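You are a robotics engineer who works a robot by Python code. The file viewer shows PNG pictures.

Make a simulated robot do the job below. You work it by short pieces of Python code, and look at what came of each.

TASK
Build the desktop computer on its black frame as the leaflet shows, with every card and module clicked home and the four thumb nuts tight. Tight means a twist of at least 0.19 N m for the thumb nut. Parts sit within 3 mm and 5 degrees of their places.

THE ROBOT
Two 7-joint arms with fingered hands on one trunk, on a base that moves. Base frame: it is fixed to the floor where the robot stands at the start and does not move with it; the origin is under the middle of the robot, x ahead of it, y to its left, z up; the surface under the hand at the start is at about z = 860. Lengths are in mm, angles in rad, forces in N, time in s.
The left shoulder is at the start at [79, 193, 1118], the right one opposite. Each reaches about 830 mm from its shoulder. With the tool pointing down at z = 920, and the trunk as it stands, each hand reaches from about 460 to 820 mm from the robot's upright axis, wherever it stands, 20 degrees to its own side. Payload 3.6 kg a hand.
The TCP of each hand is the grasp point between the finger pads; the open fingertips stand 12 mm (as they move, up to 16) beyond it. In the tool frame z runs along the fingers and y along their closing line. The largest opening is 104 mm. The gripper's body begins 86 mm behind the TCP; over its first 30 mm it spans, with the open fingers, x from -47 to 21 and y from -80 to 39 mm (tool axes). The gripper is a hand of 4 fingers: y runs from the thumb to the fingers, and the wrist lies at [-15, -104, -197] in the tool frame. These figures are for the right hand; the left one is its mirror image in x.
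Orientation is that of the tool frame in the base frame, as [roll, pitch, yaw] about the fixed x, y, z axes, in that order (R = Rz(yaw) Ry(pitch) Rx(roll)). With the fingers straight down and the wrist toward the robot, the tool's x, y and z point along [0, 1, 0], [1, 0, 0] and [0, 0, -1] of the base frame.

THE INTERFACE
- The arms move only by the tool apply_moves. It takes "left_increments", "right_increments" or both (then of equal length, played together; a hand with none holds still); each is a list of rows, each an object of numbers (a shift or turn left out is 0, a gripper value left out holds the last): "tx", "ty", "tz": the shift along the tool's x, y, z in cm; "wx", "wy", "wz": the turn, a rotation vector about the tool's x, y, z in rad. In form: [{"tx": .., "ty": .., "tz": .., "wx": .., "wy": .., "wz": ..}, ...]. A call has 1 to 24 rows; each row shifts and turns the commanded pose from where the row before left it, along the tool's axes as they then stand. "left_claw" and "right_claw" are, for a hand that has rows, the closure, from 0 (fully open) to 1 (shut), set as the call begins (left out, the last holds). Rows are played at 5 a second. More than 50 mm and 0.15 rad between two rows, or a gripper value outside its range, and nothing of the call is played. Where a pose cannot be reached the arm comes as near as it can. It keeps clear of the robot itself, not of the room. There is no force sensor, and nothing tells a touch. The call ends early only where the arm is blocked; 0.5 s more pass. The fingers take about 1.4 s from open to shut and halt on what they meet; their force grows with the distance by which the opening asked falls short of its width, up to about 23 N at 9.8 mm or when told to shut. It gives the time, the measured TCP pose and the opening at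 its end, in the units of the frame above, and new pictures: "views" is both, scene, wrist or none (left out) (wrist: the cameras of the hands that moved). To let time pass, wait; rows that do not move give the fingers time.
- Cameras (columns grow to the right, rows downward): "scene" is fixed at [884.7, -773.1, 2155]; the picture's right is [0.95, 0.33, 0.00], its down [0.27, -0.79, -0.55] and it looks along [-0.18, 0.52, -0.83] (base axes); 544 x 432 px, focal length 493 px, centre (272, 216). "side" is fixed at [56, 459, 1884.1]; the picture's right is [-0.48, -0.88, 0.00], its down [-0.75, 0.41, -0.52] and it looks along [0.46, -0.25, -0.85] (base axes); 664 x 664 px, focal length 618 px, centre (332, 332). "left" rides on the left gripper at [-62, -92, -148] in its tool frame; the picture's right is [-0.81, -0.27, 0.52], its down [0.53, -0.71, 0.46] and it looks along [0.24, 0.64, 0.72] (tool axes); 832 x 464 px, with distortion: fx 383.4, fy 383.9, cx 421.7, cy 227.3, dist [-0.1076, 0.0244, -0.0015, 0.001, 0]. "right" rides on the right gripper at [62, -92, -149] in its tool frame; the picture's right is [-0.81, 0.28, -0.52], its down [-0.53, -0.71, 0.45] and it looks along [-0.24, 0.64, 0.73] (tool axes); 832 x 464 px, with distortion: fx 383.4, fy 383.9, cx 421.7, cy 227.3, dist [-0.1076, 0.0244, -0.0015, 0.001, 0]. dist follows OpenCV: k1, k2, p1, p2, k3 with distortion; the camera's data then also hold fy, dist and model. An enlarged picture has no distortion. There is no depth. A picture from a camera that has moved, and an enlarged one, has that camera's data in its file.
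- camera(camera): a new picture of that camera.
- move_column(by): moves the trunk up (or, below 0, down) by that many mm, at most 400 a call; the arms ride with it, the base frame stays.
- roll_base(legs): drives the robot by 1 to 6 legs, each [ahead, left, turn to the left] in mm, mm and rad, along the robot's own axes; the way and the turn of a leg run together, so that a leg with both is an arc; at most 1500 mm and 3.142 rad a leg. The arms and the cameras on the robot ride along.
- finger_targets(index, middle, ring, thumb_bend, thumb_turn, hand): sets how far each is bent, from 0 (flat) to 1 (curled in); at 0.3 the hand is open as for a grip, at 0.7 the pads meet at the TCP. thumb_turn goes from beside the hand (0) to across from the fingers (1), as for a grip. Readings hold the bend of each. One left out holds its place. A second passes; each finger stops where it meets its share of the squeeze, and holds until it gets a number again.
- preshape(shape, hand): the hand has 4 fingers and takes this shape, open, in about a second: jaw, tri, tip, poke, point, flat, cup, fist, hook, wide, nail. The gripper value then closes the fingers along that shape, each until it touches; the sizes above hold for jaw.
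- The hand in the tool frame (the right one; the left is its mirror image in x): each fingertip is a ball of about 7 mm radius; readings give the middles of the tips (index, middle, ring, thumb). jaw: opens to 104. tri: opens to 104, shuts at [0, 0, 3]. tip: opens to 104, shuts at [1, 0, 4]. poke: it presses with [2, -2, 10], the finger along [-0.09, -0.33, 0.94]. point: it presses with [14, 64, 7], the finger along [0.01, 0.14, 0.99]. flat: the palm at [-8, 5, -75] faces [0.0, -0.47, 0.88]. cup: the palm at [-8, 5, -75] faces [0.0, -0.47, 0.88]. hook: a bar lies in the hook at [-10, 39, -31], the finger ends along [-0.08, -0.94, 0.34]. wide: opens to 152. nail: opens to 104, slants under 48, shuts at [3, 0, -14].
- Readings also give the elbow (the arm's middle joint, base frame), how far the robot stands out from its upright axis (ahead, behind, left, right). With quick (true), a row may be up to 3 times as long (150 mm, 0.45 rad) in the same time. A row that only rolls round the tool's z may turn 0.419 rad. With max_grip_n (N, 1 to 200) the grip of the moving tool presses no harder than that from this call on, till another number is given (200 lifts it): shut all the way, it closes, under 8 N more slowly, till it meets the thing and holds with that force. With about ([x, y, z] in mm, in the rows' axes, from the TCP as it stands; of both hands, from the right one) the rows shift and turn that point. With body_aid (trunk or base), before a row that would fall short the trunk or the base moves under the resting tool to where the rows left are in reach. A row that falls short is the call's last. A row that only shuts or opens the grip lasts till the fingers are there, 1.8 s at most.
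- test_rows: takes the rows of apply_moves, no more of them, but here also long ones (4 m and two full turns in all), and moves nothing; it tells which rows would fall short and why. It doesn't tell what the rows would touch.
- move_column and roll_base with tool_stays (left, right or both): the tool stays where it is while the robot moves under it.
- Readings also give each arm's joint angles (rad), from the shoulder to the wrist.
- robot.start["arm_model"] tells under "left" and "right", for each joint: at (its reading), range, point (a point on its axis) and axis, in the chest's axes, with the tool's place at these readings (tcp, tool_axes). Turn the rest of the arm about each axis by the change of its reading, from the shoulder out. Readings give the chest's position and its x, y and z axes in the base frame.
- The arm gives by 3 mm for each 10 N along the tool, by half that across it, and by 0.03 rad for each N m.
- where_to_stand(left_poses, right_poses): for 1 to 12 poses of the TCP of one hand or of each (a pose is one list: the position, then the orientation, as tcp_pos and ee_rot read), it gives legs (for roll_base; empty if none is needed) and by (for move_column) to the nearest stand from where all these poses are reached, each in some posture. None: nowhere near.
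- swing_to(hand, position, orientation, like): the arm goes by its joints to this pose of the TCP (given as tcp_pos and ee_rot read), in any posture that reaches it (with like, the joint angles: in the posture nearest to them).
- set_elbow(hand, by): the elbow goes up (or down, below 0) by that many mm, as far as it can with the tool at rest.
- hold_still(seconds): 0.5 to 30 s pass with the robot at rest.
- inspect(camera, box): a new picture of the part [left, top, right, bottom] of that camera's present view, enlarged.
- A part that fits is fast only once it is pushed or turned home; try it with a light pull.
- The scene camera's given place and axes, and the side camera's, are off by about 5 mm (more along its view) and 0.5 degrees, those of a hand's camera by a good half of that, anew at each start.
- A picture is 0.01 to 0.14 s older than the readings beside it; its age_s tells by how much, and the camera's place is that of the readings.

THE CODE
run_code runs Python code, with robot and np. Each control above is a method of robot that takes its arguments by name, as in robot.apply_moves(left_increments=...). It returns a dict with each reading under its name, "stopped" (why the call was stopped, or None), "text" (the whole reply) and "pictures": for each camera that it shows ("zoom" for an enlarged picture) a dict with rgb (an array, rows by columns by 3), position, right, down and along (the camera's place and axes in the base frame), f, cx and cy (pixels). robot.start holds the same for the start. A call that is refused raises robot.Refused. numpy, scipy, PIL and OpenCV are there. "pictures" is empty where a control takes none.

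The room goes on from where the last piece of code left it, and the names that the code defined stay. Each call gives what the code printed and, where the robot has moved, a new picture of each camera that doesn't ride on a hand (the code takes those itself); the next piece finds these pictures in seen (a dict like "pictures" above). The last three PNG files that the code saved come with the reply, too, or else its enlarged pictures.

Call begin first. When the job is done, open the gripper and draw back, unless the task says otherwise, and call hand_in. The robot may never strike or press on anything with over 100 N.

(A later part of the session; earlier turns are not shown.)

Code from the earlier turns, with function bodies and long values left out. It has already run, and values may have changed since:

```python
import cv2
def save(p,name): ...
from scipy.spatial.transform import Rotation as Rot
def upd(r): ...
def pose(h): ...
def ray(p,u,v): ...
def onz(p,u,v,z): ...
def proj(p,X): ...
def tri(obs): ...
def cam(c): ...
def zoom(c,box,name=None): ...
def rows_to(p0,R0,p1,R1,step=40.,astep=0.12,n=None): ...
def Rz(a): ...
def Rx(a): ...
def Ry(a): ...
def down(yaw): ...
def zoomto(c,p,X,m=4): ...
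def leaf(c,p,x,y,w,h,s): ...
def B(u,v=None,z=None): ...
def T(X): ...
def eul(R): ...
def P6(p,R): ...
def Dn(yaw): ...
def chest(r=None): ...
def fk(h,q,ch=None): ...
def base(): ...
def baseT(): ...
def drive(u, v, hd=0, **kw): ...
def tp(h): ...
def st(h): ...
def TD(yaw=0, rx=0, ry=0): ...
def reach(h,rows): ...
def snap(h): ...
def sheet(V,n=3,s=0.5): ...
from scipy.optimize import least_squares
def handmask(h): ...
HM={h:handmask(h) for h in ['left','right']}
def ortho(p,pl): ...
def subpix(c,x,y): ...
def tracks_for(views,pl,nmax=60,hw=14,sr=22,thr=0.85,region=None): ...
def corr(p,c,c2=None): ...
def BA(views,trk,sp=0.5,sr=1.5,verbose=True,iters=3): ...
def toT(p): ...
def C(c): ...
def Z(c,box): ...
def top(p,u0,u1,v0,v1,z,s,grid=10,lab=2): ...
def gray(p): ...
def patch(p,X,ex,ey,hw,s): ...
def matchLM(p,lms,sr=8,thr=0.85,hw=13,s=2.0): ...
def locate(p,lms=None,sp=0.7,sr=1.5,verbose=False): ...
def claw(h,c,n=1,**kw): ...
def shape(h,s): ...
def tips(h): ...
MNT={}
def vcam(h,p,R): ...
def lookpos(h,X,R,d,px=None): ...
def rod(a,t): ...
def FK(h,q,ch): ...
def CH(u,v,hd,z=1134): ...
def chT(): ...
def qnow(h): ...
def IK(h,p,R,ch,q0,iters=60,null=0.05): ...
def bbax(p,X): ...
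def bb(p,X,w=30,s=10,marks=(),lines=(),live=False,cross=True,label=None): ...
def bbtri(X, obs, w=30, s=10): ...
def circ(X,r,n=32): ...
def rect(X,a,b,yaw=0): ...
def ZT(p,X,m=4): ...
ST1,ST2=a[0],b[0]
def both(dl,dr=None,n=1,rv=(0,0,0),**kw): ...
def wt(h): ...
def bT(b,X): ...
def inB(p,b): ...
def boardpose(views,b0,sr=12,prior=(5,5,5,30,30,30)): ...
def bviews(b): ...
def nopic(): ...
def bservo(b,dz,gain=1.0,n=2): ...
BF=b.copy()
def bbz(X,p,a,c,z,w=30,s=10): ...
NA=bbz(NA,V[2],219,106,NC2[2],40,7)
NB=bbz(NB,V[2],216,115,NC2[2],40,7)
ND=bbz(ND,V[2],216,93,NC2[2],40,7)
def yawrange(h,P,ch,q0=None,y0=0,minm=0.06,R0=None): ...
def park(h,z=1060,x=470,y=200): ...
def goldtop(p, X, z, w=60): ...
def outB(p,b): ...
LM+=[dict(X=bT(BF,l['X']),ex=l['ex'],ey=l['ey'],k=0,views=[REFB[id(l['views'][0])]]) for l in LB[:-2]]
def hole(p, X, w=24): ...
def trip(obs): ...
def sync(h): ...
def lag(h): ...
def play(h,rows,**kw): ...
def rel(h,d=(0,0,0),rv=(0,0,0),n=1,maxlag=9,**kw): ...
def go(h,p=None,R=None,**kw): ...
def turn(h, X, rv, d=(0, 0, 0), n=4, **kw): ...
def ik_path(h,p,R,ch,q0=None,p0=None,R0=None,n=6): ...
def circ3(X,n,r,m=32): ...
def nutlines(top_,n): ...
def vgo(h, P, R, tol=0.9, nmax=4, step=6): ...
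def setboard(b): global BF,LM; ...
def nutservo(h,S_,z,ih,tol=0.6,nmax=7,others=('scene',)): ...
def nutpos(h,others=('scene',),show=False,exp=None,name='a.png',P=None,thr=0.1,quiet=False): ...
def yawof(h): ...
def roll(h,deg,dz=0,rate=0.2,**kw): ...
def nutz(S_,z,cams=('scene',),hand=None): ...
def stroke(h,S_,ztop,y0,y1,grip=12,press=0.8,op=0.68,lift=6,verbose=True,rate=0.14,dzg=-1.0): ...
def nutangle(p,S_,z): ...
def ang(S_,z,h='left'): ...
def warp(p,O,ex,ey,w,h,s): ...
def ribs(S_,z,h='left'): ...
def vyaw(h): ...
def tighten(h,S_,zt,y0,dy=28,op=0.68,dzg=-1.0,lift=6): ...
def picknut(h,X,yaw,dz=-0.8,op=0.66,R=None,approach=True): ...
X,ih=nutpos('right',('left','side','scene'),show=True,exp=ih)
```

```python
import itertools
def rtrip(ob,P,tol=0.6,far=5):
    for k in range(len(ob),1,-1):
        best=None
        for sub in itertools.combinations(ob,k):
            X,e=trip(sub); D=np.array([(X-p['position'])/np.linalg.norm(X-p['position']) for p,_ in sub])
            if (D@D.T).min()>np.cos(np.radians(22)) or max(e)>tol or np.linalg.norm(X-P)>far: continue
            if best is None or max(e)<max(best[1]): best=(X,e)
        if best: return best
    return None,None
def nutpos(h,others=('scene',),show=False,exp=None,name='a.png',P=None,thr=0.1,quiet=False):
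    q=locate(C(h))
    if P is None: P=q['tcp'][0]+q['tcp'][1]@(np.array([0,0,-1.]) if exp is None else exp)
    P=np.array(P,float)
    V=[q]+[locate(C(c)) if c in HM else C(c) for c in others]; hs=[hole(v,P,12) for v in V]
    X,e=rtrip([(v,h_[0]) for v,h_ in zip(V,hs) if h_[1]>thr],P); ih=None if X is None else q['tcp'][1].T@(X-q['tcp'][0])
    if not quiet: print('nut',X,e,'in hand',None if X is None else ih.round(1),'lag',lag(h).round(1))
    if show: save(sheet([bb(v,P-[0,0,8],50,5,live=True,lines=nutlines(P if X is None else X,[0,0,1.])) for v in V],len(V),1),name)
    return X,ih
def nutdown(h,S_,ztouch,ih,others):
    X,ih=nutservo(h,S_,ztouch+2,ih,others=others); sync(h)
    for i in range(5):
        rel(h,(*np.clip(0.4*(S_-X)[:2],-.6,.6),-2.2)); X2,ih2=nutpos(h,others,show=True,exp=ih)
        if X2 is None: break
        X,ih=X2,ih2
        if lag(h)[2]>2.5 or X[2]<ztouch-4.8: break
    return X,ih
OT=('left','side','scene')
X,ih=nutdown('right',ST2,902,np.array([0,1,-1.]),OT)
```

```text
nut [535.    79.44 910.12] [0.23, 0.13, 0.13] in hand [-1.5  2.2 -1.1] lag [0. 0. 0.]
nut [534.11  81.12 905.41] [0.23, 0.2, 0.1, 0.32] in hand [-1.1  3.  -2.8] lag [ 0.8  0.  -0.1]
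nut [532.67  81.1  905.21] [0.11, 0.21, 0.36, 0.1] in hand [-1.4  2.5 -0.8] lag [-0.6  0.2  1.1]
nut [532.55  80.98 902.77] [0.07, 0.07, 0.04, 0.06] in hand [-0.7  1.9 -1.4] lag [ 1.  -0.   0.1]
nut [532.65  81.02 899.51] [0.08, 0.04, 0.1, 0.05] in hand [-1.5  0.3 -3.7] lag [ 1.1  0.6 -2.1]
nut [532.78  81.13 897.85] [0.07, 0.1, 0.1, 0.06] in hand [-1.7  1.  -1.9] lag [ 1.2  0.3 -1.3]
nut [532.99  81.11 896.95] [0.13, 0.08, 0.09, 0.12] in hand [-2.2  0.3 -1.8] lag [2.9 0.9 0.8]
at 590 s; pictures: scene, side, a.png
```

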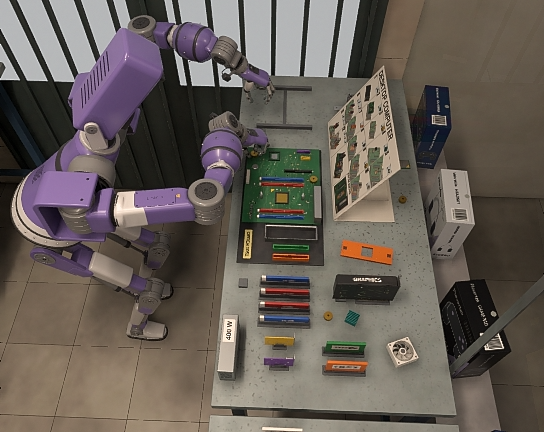

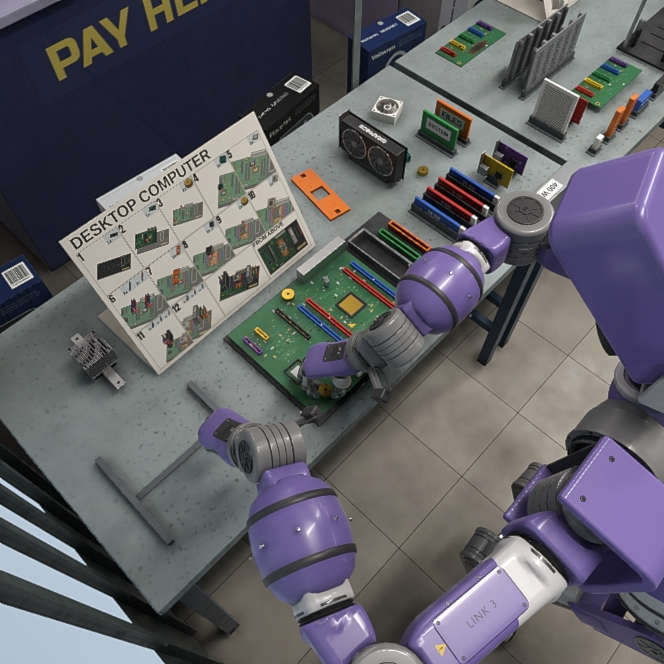

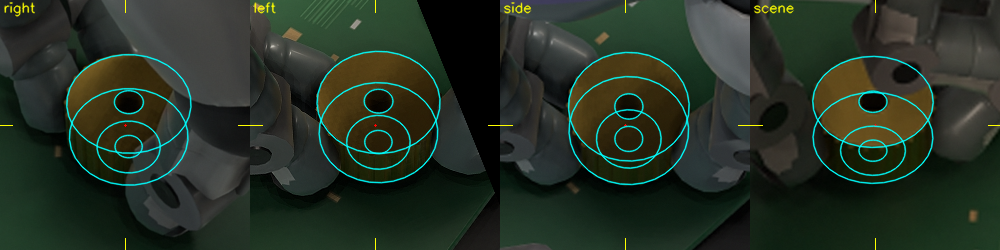

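```python
turn('right',[*ST2[:2],896],(0,0,np.radians(-25)),d=(-1,0,-0.5),n=5); claw('right',0.68); rel('right',(0,0,30),n=2)
go('right',(520,-100,1020),TD(10)); park('right',y=280)
go('left',(*ST2[:2],930),TD(0)); claw('left',0.68)
def rundown(h,S_,zt,zend,y0,y1,cams=('scene',),nmax=16,**kw):
    hist=[None]
    for i in range(nmax):
        stroke(h,S_,zt,y0,y1,verbose=False,**kw); z=nutz(S_,zt,cams); print(z,end=' ')
        zz=[a for a in z if a is not None and abs(a-zt)<1.2]
        if zz: zt=float(np.mean(zz))
        hist.append(z[0])
        if z[0] is not None and hist[-2] is not None and hist[-2]-z[0]<0.35*0.8*(y0-y1)/360 and zt<zend+0.5: break
    return zt
zt=rundown('left',ST2,896.9,893.6,75,-65,('scene','left')); st('left'); nopic()
```

```text
[None, 896.87] [None, 896.59] [None, 896.3] [None, 895.93] [None, 895.67] [None, 895.41] [None, 895.05] [None, 894.78] [None, 894.42] [None, 894.22] [None, 894.04] [None, 894.04] [None, 894.02] [None, 894.06] [None, 893.96] [None, 894.01] left uvz [532.9  81.  893.3] rpy [  0.3   0.5 -65.1] w 33.1 q [ 2.37  1.14 -2.    1.87  1.97 -0.79 -0.61] elb [ 272.  344. 1152.]
at 796 s; pictures: scene, side
```

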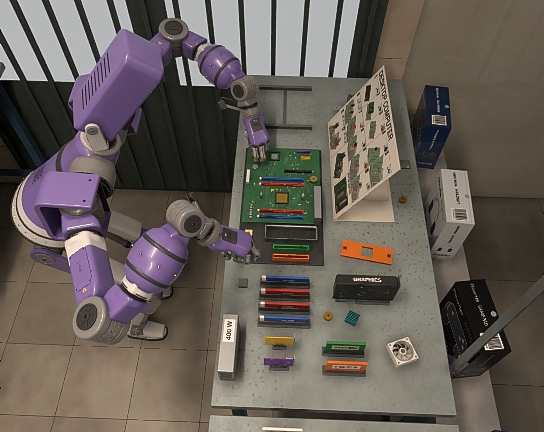

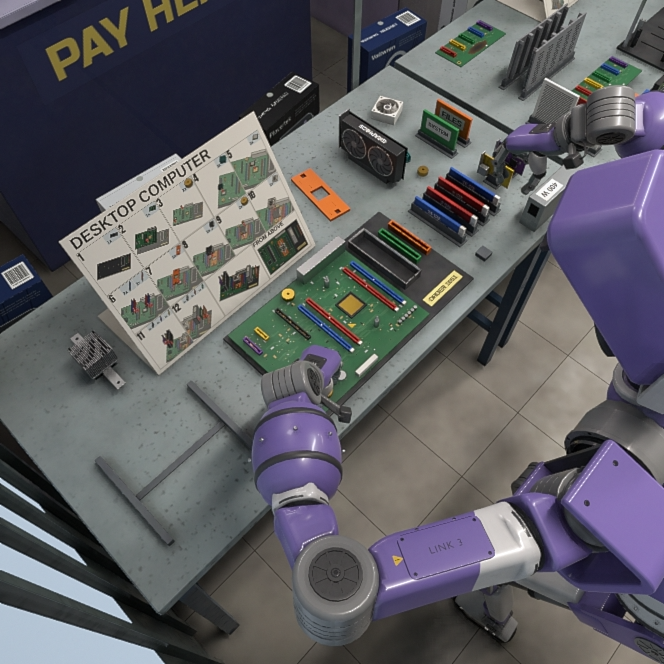

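```python
zt=893.9; prev=[]
for i in range(9):
    a=tighten('left',ST2,zt,15,dy=30); prev.append(a)
    d=[abs((prev[k]-prev[k-1]+7.5)%15-7.5) for k in range(max(1,len(prev)-2),len(prev))]
    if i>=4 and max(d)<2.5: break
X,ih=nutpos('left',P=[*ST2[:2],zt],show=True)
```

```text
turned -29.20 springback -0.76 deg = 0.44 Nm ribs (26, -4.5) z [893.5] [[-10.3, 14.2, 3.8], [10.7, 11.3, 2.8], [-4.8, -17.4, 2.9]]
turned -29.38 springback -0.63 deg = 0.37 Nm ribs (26, -4.6) z [893.53] [[-6.7, 16.8, 3.4], [10.7, 11.9, 2.9], [-6.2, -15.9, 3.3]]
turned -30.01 springback -0.36 deg = 0.21 Nm ribs (26, -5.5) z [893.53] [[-10.0, 14.5, 5.1], [10.4, 10.2, 1.4], [-5.0, -15.8, 2.9]]
turned -29.16 springback -0.46 deg = 0.27 Nm ribs (24, -7.2) z [893.49] [[-8.4, 16.1, 4.0], [10.0, 11.9, 2.8], [-5.4, -15.9, 2.8]]
turned -29.47 springback -0.77 deg = 0.45 Nm ribs (26, -7.4) z [893.52] [[-8.3, 16.3, 4.4], [10.3, 9.7, 3.2], [-3.8, -16.9, 2.8]]
nut [532.96  80.97 893.77] [0.08, 0.08] in hand [-0.9 -1.2 -0.1] lag [ 0.6 -0.3 -0.6]
at 842 s; pictures: scene, side, a.png
```

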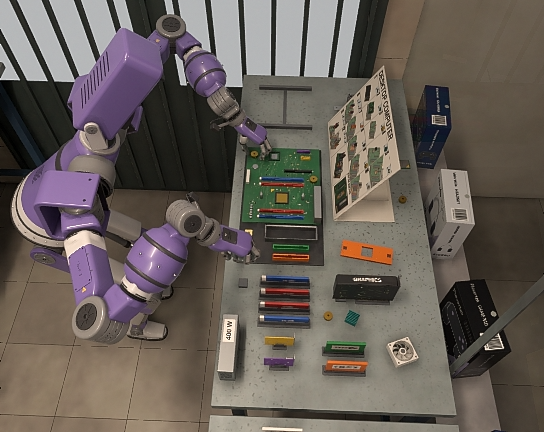

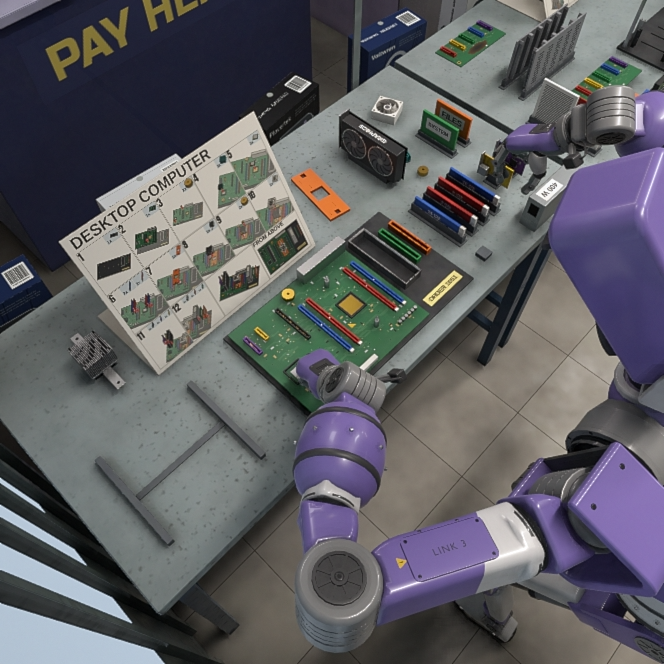

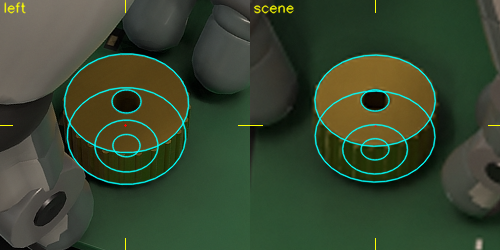

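```python
print(nutangle(locate(C('left')),ST2,zt)[:2])
for i in range(2): tighten('left',ST2,zt,15,dy=30); print(nutangle(locate(C('left')),ST2,zt)[:2])
rel('left',(0,0,30),n=2); go('left',(520,150,960),TD(5)); go('right',(520,-200,960),TD(-15))
LM0=[l for l in LM if l['k']!=0]
cs=bT(BF,[[510,180,878],[760,180,878],[760,490,878],[510,490,878]])
b=boardpose([locate(C('left'),LM0),locate(C('right'),LM0),ZT(C('side'),cs),ZT(C('scene'),cs)],BF); setboard(b)
V=[locate(C('left'),verbose=True),locate(C('right'),verbose=True),C('side'),C('scene')]
CHP=bT(BF,[607,449.3,882]); CPS=bT(BF,[634.5,274,882]); print(CHP,CPS)
save(sheet([bb(v,X,64,5.5,live=True) for X in (CHP,CPS) for v in V],4,1),'a.png')
```

```text
(24, 0.2)
turned -29.44 springback -0.42 deg = 0.24 Nm ribs (26, 7.5) z [893.51] [[-9.2, 15.1, 3.3], [8.4, 10.9, 3.0], [-5.0, -17.7, 3.2]]
(24, 0.2)
turned -29.32 springback -0.35 deg = 0.20 Nm ribs (26, 7.3) z [893.51] [[-15.2, 7.2, 3.6], [9.0, 11.6, 3.2], [-5.9, -17.5, 1.6]]
(24, -0.3)
board [  -5.94 -364.94    0.55    0.33    0.74   -1.92] [('left', 69), ('right', 49), ('side', 78), ('scene', 83)] err 0.09 H1 [728.9 -19.9 878.8] H2 [532.6  81.2 879. ]
locate 169 [ 0.9   0.11  0.35  0.99 -0.53 -0.35] 0.14
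locate 50 [ 0.11 -0.39 -0.04 -0.31 -1.47 -1.52] 0.18
[601.283  84.413 882.607] [628.446 -90.94  882.529]
at 866 s; pictures: scene, side, a.png
```

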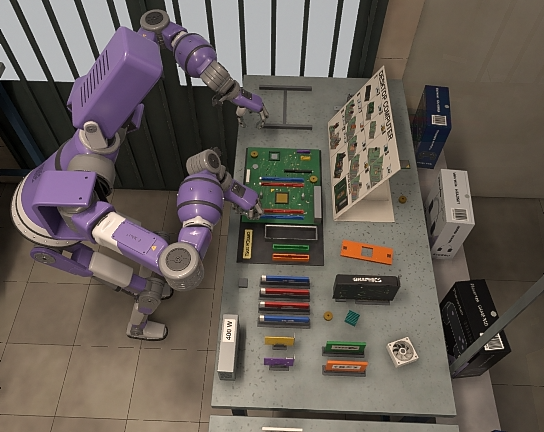

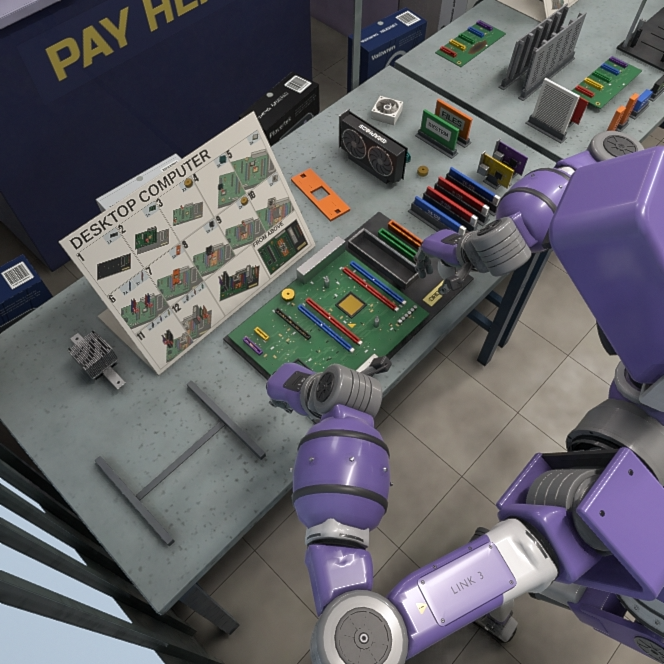

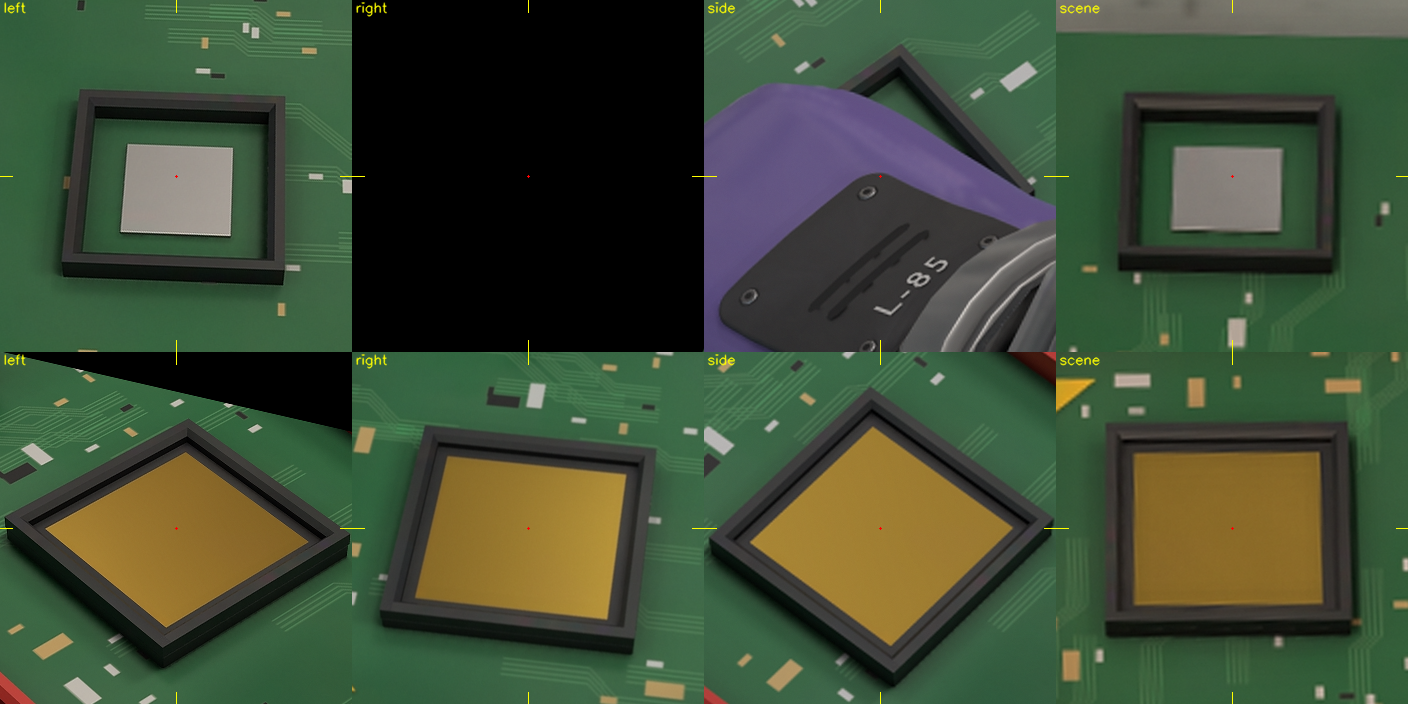

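```python
def quad(X,obs,w,s):
    P=[]
    for k in range(4):
        Y,e=bbtri(X,[(v,*c[k]) for v,c in obs],w,s); P.append(Y)
    P=np.array(P); # order: (u+,v+),(u+,v-),(u-,v-),(u-,v+)
    du=(P[0]+P[1]-P[2]-P[3])/2; dv=(P[0]+P[3]-P[1]-P[2])/2
    yaw=np.degrees((np.arctan2(du[1],du[0])*du@du+np.arctan2(-dv[0],dv[1])*dv@dv)/(du@du+dv@dv))
    print('centre',P.mean(0).round(2),'size',np.linalg.norm(du).round(2),np.linalg.norm(dv).round(2),'yaw',yaw.round(2),'z',P[:,2]); return P.mean(0)
CHF=quad(CHP,[(V[0],[(80,89),(285,96),(284,270),(62,262)]),(V[3],[(279,97),(277,256),(63,253),(69,93)])],64,5.5)
CHC=quad(CHP,[(V[0],[(128,144),(233,148),(231,235),(121,231)]),(V[3],[(226,148),(225,231),(116,229),(118,146)])],64,5.5)
CSF=quad(CPS,[(V[0],[(5,168),(187,67),(350,183),(162,294)]),(V[1],[(73,73),(304,97),(282,285),(28,258)]),(V[2],[(5,186),(166,35),(350,168),(189,321)]),(V[3],[(292,70),(295,268),(50,268),(50,70)])],64,5.5)
CSG=quad(CPS,[(V[0],[(46,176),(185,100),(308,190),(166,275)]),(V[1],[(95,104),(274,123),(255,267),(63,246)]),(V[2],[(46,190),(169,75),(309,176),(187,293)]),(V[3],[(264,100),(267,251),(78,252),(78,101)])],64,5.5)
park('left'); park('right')
drive(200,-330,0); sync('left'); sync('right')
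park('left',y=330)
go('right',(740,-540,1000),TD(-10)); st('right')
TE=np.array([825,-487,873.]); V=[C('right'),C('scene'),C('side')]
save(sheet([bb(v,TE,64,6,live=True) for v in V],3,1),'a.png')
```

```text
centre [600.58  84.06 883.6 ] size 38.59 38.54 yaw -1.01 z [883.57 883.83 883.61 883.38]
centre [600.46  83.94 879.76] size 19.73 19.67 yaw -0.66 z [879.83 879.54 879.75 879.93]
centre [627.64 -90.25 883.99] size 44.36 44.22 yaw -0.99 z [883.74 883.93 884.04 884.24]
centre [627.61 -90.3  881.76] size 34.0 33.85 yaw -0.94 z [881.83 881.66 881.73 881.82]
base (array([ 197.509, -335.767]), np.float64(0.39194522369942675)) None
right uvz [ 740.8 -541.5 1000.4] rpy [ -0.  -0. -10.] w 32.0 q [ 2.18  0.99 -1.39  2.03 -2.04  1.53 -1.95] elb [ 473. -772. 1136.]
at 874 s; pictures: scene, side, a.png
```

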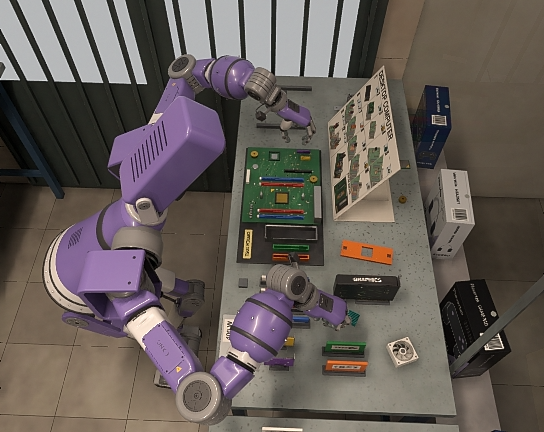

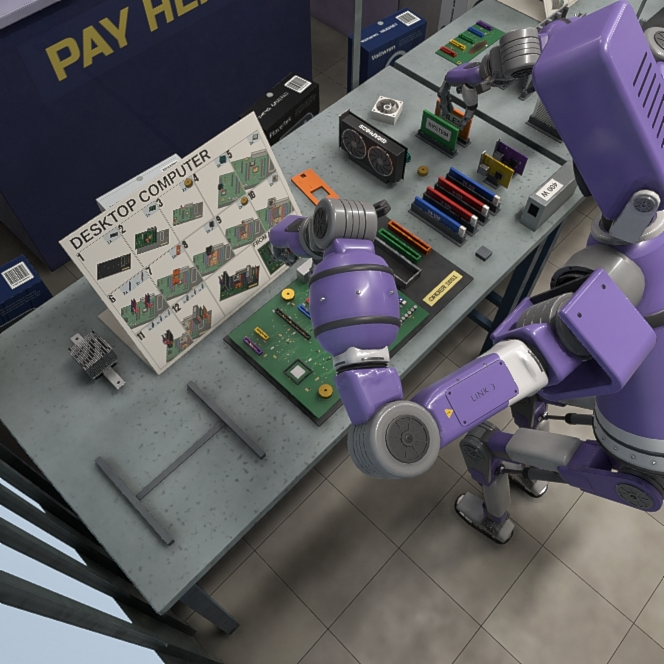

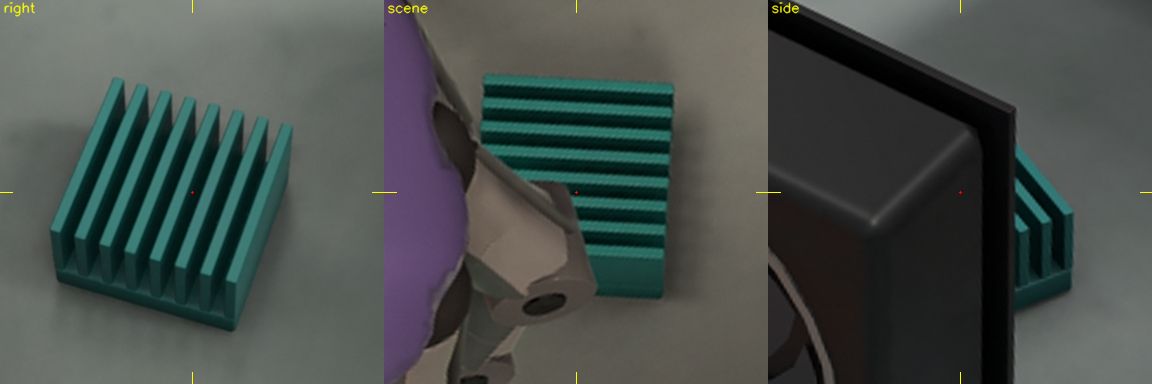

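```python
def bbray(p,X,a,c,w,s):
    X=np.array(X,float); ex,ey=bbax(p,X); Y=X+ex*(a/s-w/2)+ey*(c/s-w/2); d=Y-p['position']; return Y,d/np.linalg.norm(d)
def fitbox(X,obs,w,s,x0,prior=None,tilt=False):
    # x: centre of top (3), yaw deg, size a (along own u), b, height, tilt u, tilt v ; obs: (view,(su,sv,sz),px,py), sz 0 top, 1 bottom
    x0=np.array(list(x0)+[0,0])[:9].astype(float); pr=np.array([30,30,30,30,10,10,10]+([10,10] if tilt else [.001,.001])) if prior is None else np.array(prior,float)
    rays=[(k,*bbray(p,X,a,c,w,s)) for p,k,a,c in obs]
    def pt(x,k): return x[:3]+Ry(x[8])@Rx(x[7])@Rz(x[3])@[k[0]*x[4]/2,k[1]*x[5]/2,-k[2]*x[6]]
    def res(x): return np.array([np.cross(d,pt(x,k)-Y) for k,Y,d in rays])
    x=least_squares(lambda x:np.concatenate([res(x).ravel()/0.3,(x-x0)/pr]),x0).x
    print('box c',x[:3].round(2),'yaw %.2f size %.2f %.2f h %.2f tilt %.1f %.1f'%tuple(x[3:9]),'res',np.linalg.norm(res(x),axis=1).round(1)); return x
def boxlines(x):
    x=np.array(list(x)+[0,0])[:9]; Q=Ry(x[8])@Rx(x[7])@Rz(x[3]); c=lambda a,b_,z:x[:3]+Q@[a*x[4]/2,b_*x[5]/2,-z*x[6]]; K=[(1,1),(1,-1),(-1,-1),(-1,1),(1,1)]
    return [[c(*k,0) for k in K],[c(*k,1) for k in K]]+[[c(*k,0),c(*k,1)] for k in K[:4]]
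TB=fitbox(TE,[(V[0],(1,1,0),113,77),(V[0],(1,-1,0),293,125),(V[0],(-1,-1,0),236,283),(V[0],(-1,1,0),51,231),(V[0],(-1,1,1),57,281),(V[0],(-1,-1,1),235,331),(V[1],(1,1,0),290,85),(V[1],(1,-1,0),282,255),(V[1],(-1,1,0),100,73),(V[1],(1,-1,1),279,298),(V[2],(-1,-1,0),305,213),(V[2],(-1,-1,1),304,289)],64,6,[825,-487,876,-30,32,32,17])
nopic()
```

```text
box c [ 826.17 -483.87  876.41] yaw -25.99 size 31.71 31.51 h 17.43 tilt 0.0 -0.0 res [0.3 0.4 0.2 0.2 0.3 0.5 0.2 0.3 0.4 0.3 0.6 0.5]
at 874 s; pictures: none, as the robot has not moved
```

```python
go('right',(700,-600,1060),TD(-5)); go('left',(720,-230,1040),TD(0))
GP=np.array([865,-415,920.]); V=[locate(C('left')),C('right'),C('scene'),C('side')]
save(sheet([bb(v,GP,230,2.6,live=True) for v in V],2,1),'a.png')
```

```text
at 876 s; pictures: scene, side, a.png
```

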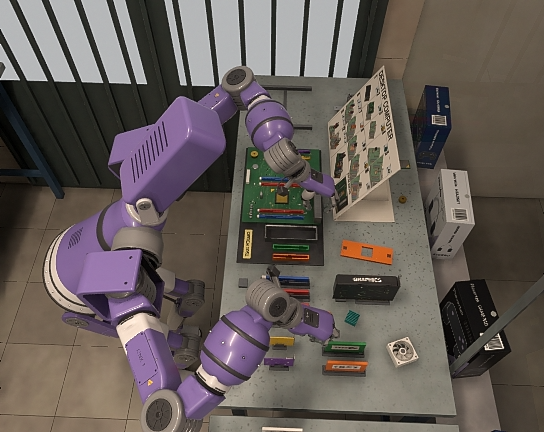

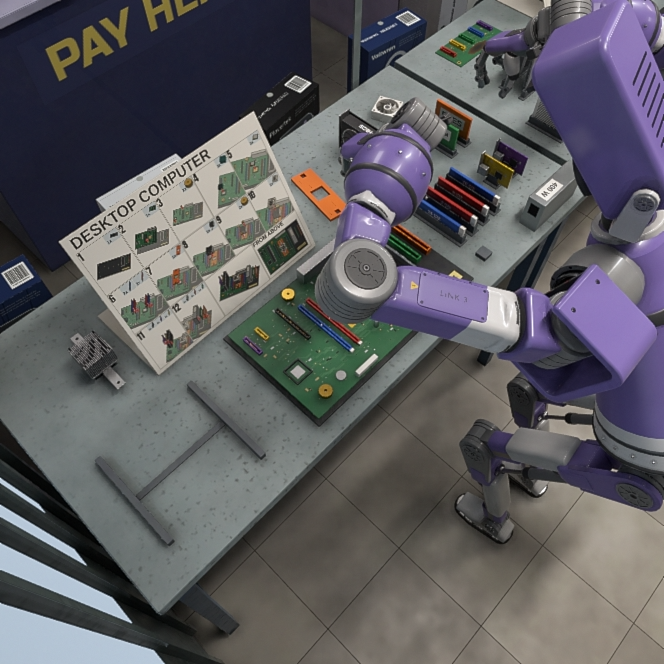

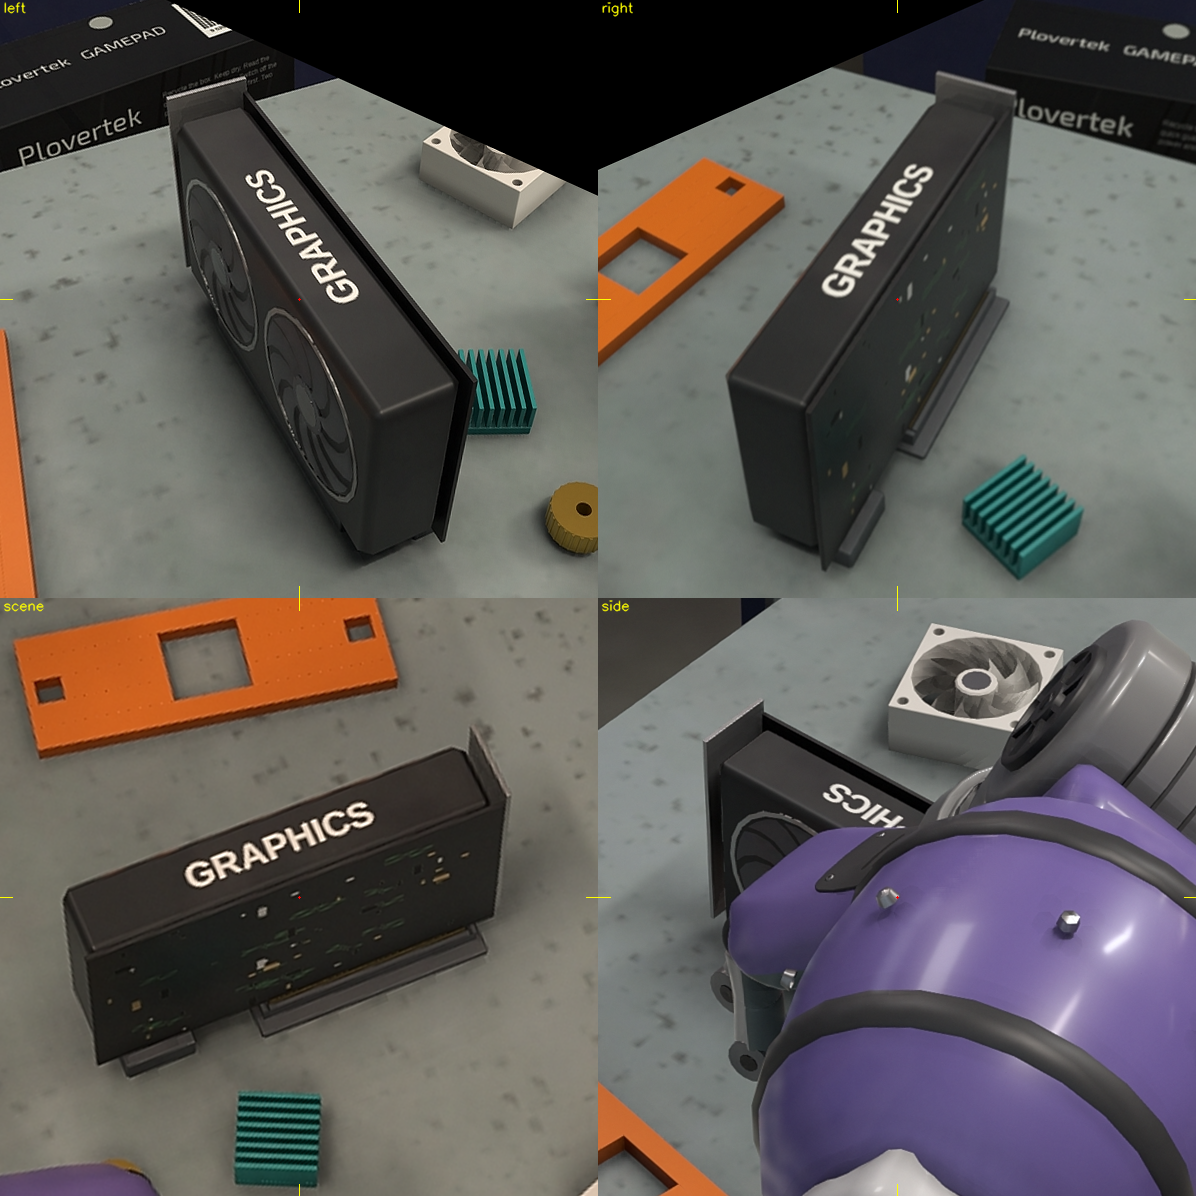

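```python
G={}
for n,o in dict(pcb_nt=[(0,475,380),(1,209,414),(2,84,360)],pcb_nb=[(0,445,542),(1,226,571),(2,98,466)],br_l=[(0,167,97),(1,339,72),(2,471,131),(3,105,142)],br_r=[(0,246,77),(1,418,92),(2,510,196),(3,164,102)],sh_nl=[(0,379,413),(1,130,376),(2,64,297)]).items():
    G[n],e=bbtri(GP,[(V[i],a,c) for i,a,c in o],230,2.6); print(n,G[n],e)
park('left',y=300)
h='right'; R=TD(-26); Pg=np.array([826.2,-483.9,874.5])
shape(h,'tri'); claw(h,0.56,max_grip_n=12)
go(h,Pg+[0,0,130],R); go(h,Pg+[0,0,70],R,step=15); go(h,Pg+[0,0,25],R,step=10,fix=1); st(h)
V=[C('right'),C('scene'),C('side')]
save(np.hstack([bb(V[0],TB[:3],70,6,live=True,lines=boxlines(TB)),bb(V[1],Pg+[-30,30,70],210,2,live=True),bb(V[2],Pg+[-30,30,90],210,2,live=True)]),'a.png')
```

```text
pcb_nt [ 773.23 -427.22  963.13] [0.36, 0.47, 0.13]
pcb_nb [ 773.28 -427.63  871.15] [0.68, 0.23, 0.56]
br_l [ 944.63 -397.28  968.72] [0.49, 0.62, 1.73, 1.06]
br_r [ 944.46 -430.56  968.61] [0.83, 0.62, 0.53, 1.03]
sh_nl [ 777.54 -397.34  959.9 ] [0.59, 0.5, 1.05]
right uvz [ 826.6 -482.9  900.6] rpy [  0.1  -0.2 -25.7] w 45.5 q [ 2.01  0.61 -1.52  1.62 -2.3   1.51 -1.66] elb [ 549. -678. 1102.]
at 886 s; pictures: scene, side, a.png
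```

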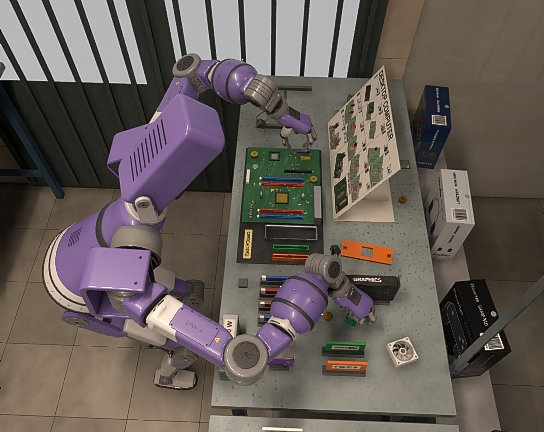

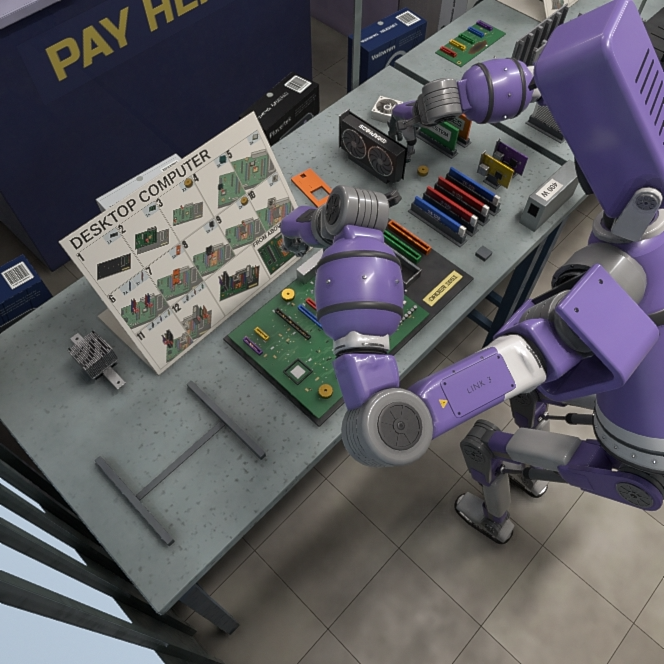

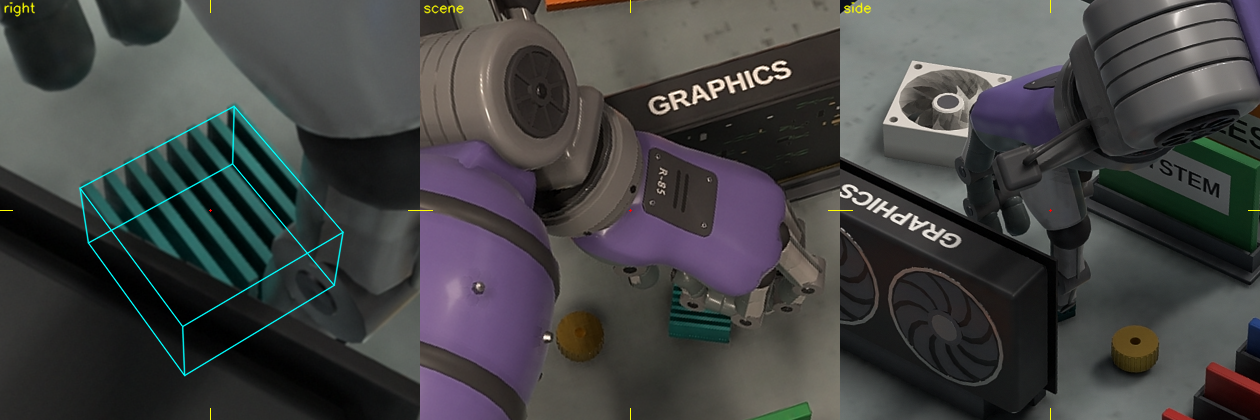

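```python
Pg=np.array([826.2,-483.9,875.8])
go(h,Pg+[0,0,8],R,step=6); go(h,Pg,R,step=4,fix=1); claw(h,1,max_grip_n=12); st(h); print(tips(h)[[0,1,3]].tolist())
rel(h,(0,0,24),n=3); go(h,Pg+[0,0,130],R,step=20); park('right',y=200); print(tips(h)[[0,1,3]].tolist())
park('left',y=280); drive(110,-110,0); sync('left'); sync('right')
go('left',(590,290,960),TD(0)); st('left')
go(h,(590,30,980),TD(-1)); go(h,(*CHF[:2],915),TD(-1),step=20); st(h)
V=[locate(C('right')),locate(C('left')),C('side'),C('scene')]; P=V[0]['tcp'][0]; print(P)
TB2=[*P[:2],P[2]+0.6,-1,31.7,31.6,17.5]
save(sheet([bb(v,P-[0,0,12],70,5,live=True,lines=boxlines(TB2)) for v in V],4,1),'a.png')
```

```text
right uvz [ 827.  -483.5  875.1] rpy [  0.1  -0.1 -26. ] w 27.3 q [ 1.97  0.61 -1.53  1.61 -2.34  1.47 -1.63] elb [ 548. -679. 1088.]
[[6.9, 20.6, 4.1], [-7.7, 20.9, 4.1], [0.5, -22.4, 2.5]]
[[7.8, 20.2, 3.4], [-9.6, 19.8, 3.9], [0.0, -21.8, 2.4]]
base (array([ 111.541, -117.204]), np.float64(0.33464944418634346)) None
left uvz [590.  290.2 960. ] rpy [0.1 0.1 0.1] w 35.0 q [ 2.26  1.57 -1.61  1.98  1.34 -1.08  0.46] elb [ 214.  391. 1128.]
right uvz [600.2  83.  912.3] rpy [-0.1 -0.  -1.3] w 26.2 q [ 2.12 -0.18 -1.64  1.46 -2.19  1.57 -1.46] elb [ 488. -219. 1132.]
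[600.007  83.749 912.969]
at 904 s; pictures: scene, side, a.png
```

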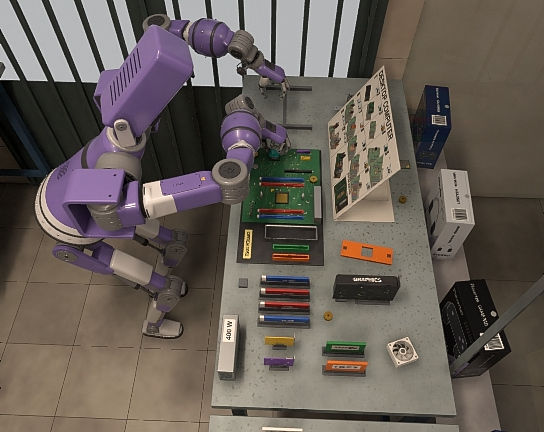

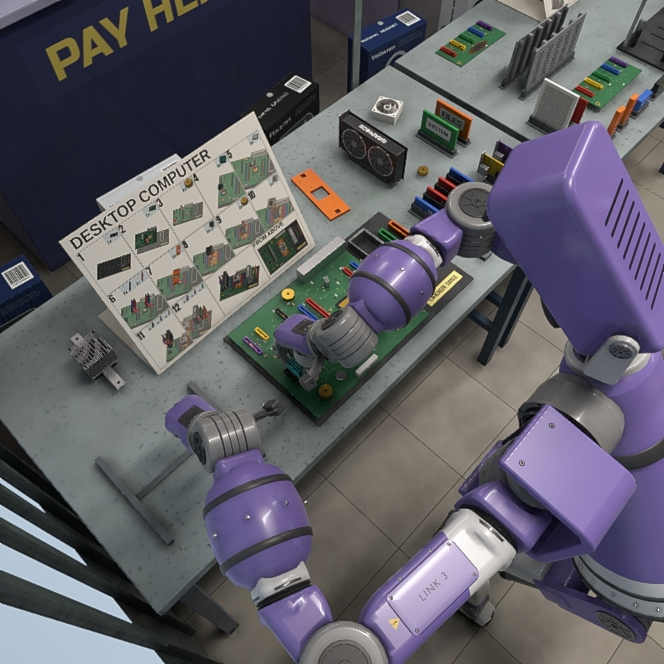

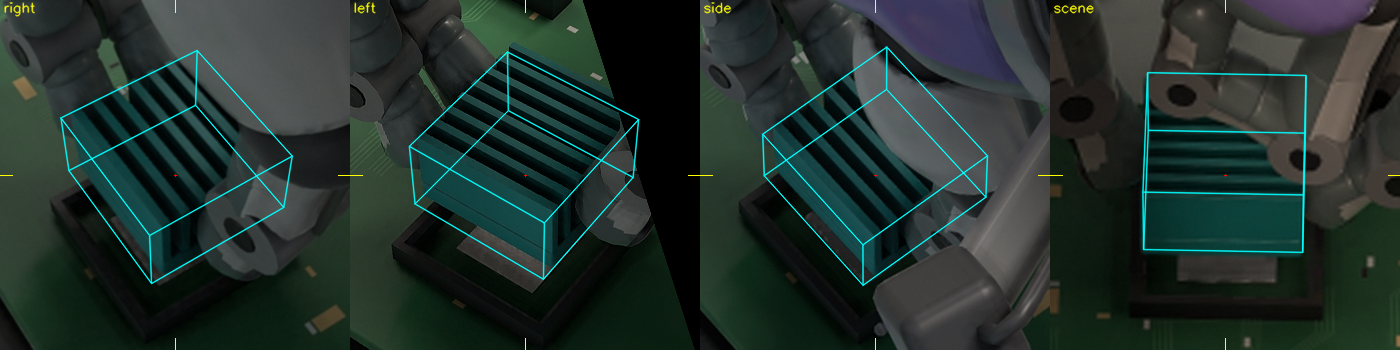

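```python
_locate=locate
def locate(p,lms=None,**kw):
    q=_locate(p,lms,**kw)
    if p['cam'] in HM and q['nLM']>=5:
        o,M=MNT[p['cam']]; R=np.stack([q['right'],q['down'],q['along']],1)@M.T; q['tcp']=(q['position']-R@o,R)
    return q
def boxedges(lo,hi,skip=()):
    lo=np.array(lo,float); hi=np.array(hi,float); E=[]
    for ax in range(3):
        o=[i for i in range(3) if i!=ax]
        for s0 in (0,1):
            for s1 in (0,1):
                a=lo.copy(); a[o[0]]=(lo,hi)[s0][o[0]]; a[o[1]]=(lo,hi)[s1][o[1]]; b_=a.copy(); b_[ax]=hi[ax]
                n0=np.eye(3)[o[0]]*(2*s0-1); n1=np.eye(3)[o[1]]*(2*s1-1)
                name='xyz'[o[0]]+'-+'[s0]+'xyz'[o[1]]+'-+'[s1]
                if not any(k in name for k in skip): E.append((a,b_,[n0,n1]))
    return E
def ringedges(c,r,n=16,normal=(0,0,1.)):
    P=circ3(c,normal,r,n); return [(P[i],P[i+1],[np.array(normal,float)]) for i in range(n)]
def visedges(E,t,R,p):
    out=[]
    for a,b_,ns in E:
        d=p['position']-(t+R@(a+b_)/2); d/=np.linalg.norm(d)
        if not ns or max((R@n)@d for n in ns)>0.08: out.append((a,b_))
    return out
def mlines(E,t,R,p): return [[t+R@a,t+R@b_] for a,b_ in visedges(E,t,R,p)]
def liveviews(cams,E,t,R,m=6):
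    P=np.array([t+R@e[k] for e in E for k in (0,1)]); lo,hi=P.min(0)-m,P.max(0)+m
    cs=[[a,b_,c] for a in (lo[0],hi[0]) for b_ in (lo[1],hi[1]) for c in (lo[2],hi[2])]
    return [ZT(locate(C(c)) if c in HM else C(c),cs,m=1) for c in cams]
def edgefit(views,E,t0,R0,ranges=(2.5,1.8,1.2,0.8,0.6),prior=(3,3,3,60,60,60),ds=1.5,mask=None,verbose=True,gmin=0.06):
    t,R=np.array(t0,float),R0.copy(); x=np.zeros(6); prior=np.array(prior,float)
    for v in views:
        if 'lg' not in v: v['lg']=cv2.GaussianBlur(np.log(v['rgb'].astype(np.float32)+12),(0,0),0.8)
    for rg in ranges:
        Pm=[];Nn=[];Dd=[];W=[];cnt=[]
        for v in views:
            H,Wd=v['rgb'].shape[:2]; k0=len(Pm)
            for a,b_ in visedges(E,t,R,v):
                L=np.linalg.norm(b_-a); n=max(1,int(L/ds)); pm=a+(b_-a)*((np.arange(n)+.5)/n)[:,None]; X=t+pm@R.T; tg=R@(b_-a)/L
                d=X-v['position']; d/=np.linalg.norm(d,axis=1)[:,None]; nr=np.cross(d,tg); sn=np.linalg.norm(nr,axis=1)
                if sn.mean()<0.2: continue
                nr/=sn[:,None]; ss=np.arange(-rg-.3,rg+.31,0.1)
                G=X[:,None,None,:]+nr[:,None,None,:]*ss[None,:,None,None]+tg*np.array([-.6,0,.6])[None,None,:,None]*min(1,L/n/1.5)
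                uv=(proj(v,G.reshape(-1,3)).reshape(n,-1,2)-.5).astype(np.float32); ok=(uv.min((1,2))>2)&(uv[...,0].max(1)<Wd-3)&(uv[...,1].max(1)<H-3)
                I=cv2.remap(v['lg'],uv[...,0],uv[...,1],cv2.INTER_LINEAR).reshape(n,len(ss),3,3).mean(2)
                g=np.linalg.norm(I[:,6:]-I[:,:-6],axis=2); s2=ss[3:-3]
                if mask is not None:
                    rgb=cv2.remap(v['rgb'],uv[...,0],uv[...,1],cv2.INTER_LINEAR).reshape(n,len(ss),3,3).mean(2); mk=mask(rgb); g=g*(mk[:,6:]|mk[:,:-6])
                g=cv2.GaussianBlur(g.astype(np.float32),(5,1),1.0); pk=np.zeros_like(g,bool); pk[:,1:-1]=(g[:,1:-1]>=g[:,2:])&(g[:,1:-1]>g[:,:-2])
                sc_=np.sqrt(g)*pk*np.exp(-0.5*(s2/rg)**2); j=sc_.argmax(1); gm=g[np.arange(n),j]*pk[np.arange(n),j]
                for i in np.nonzero(ok&(gm>gmin))[0]:
                    Pm.append(pm[i]); Nn.append(nr[i]); Dd.append(nr[i]@X[i]+s2[j[i]]); W.append(min(1,gm[i]/0.3)*L/n/1.5)
            cnt.append(len(Pm)-k0)
        Pm,Nn,Dd,W=map(np.array,(Pm,Nn,Dd,W))
        if len(Pm)<8: raise RuntimeError('no edges')
        f=lambda x:np.sum((t0+x[:3]+Pm@(Rot.from_rotvec(x[3:]*1e-3).as_matrix()@R0).T)*Nn,1)-Dd
        for it in range(4):
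            e=f(x); w=np.sqrt(W/(1+(e/(0.3*rg))**2)); x=least_squares(lambda x:np.concatenate([f(x)*w/0.8,x/prior]),x).x
        t=t0+x[:3]; R=Rot.from_rotvec(x[3:]*1e-3).as_matrix()@R0
    e=f(x); inl=int((np.abs(e)<0.3).sum())
    if verbose: print('fit',t.round(2),'rpy',Rot.from_matrix(R).as_euler('xyz',degrees=True).round(2),cnt,'inl',inl)
    return t,R,inl
def show(views,E,t,R,X=None,w=70,s=5,n=4,extra=(),name='a.png',live=False):
    save(sheet([bb(v,t if X is None else X,w,s,lines=mlines(E,t,R,v)+list(extra),cross=False,live=live) for v in views],min(n,len(views)),1),name)
def hsvmask(h0,h1,s0=80,v0=10):
    def f(rgb):
        q=cv2.cvtColor(np.clip(rgb,0,255).astype(np.uint8),cv2.COLOR_RGB2HSV); H=q[...,0]
        return (((H>=h0)&(H<=h1)) if h0<h1 else ((H>=h0)|(H<=h1)))&(q[...,1]>=s0)&(q[...,2]>=v0)
    return f
ET=boxedges([-16,-15.8,0],[16,15.8,17.8]); MT=hsvmask(82,100,90)
t,R=P+[0,0,1.5-17.8],Rz(-1); CAMS=['right','left','side','scene']
V=liveviews(CAMS,ET,t,R,m=14); t,R,_=edgefit(V,ET,t,R,mask=MT); show(V,ET,t,R,X=t+[0,0,5],w=60,s=5.8)
```

```text
fit [599.4   81.39 897.11] rpy [-0.37  1.01 -0.84] [81, 101, 86, 73] inl 308
at 904 s; pictures: a.png
```

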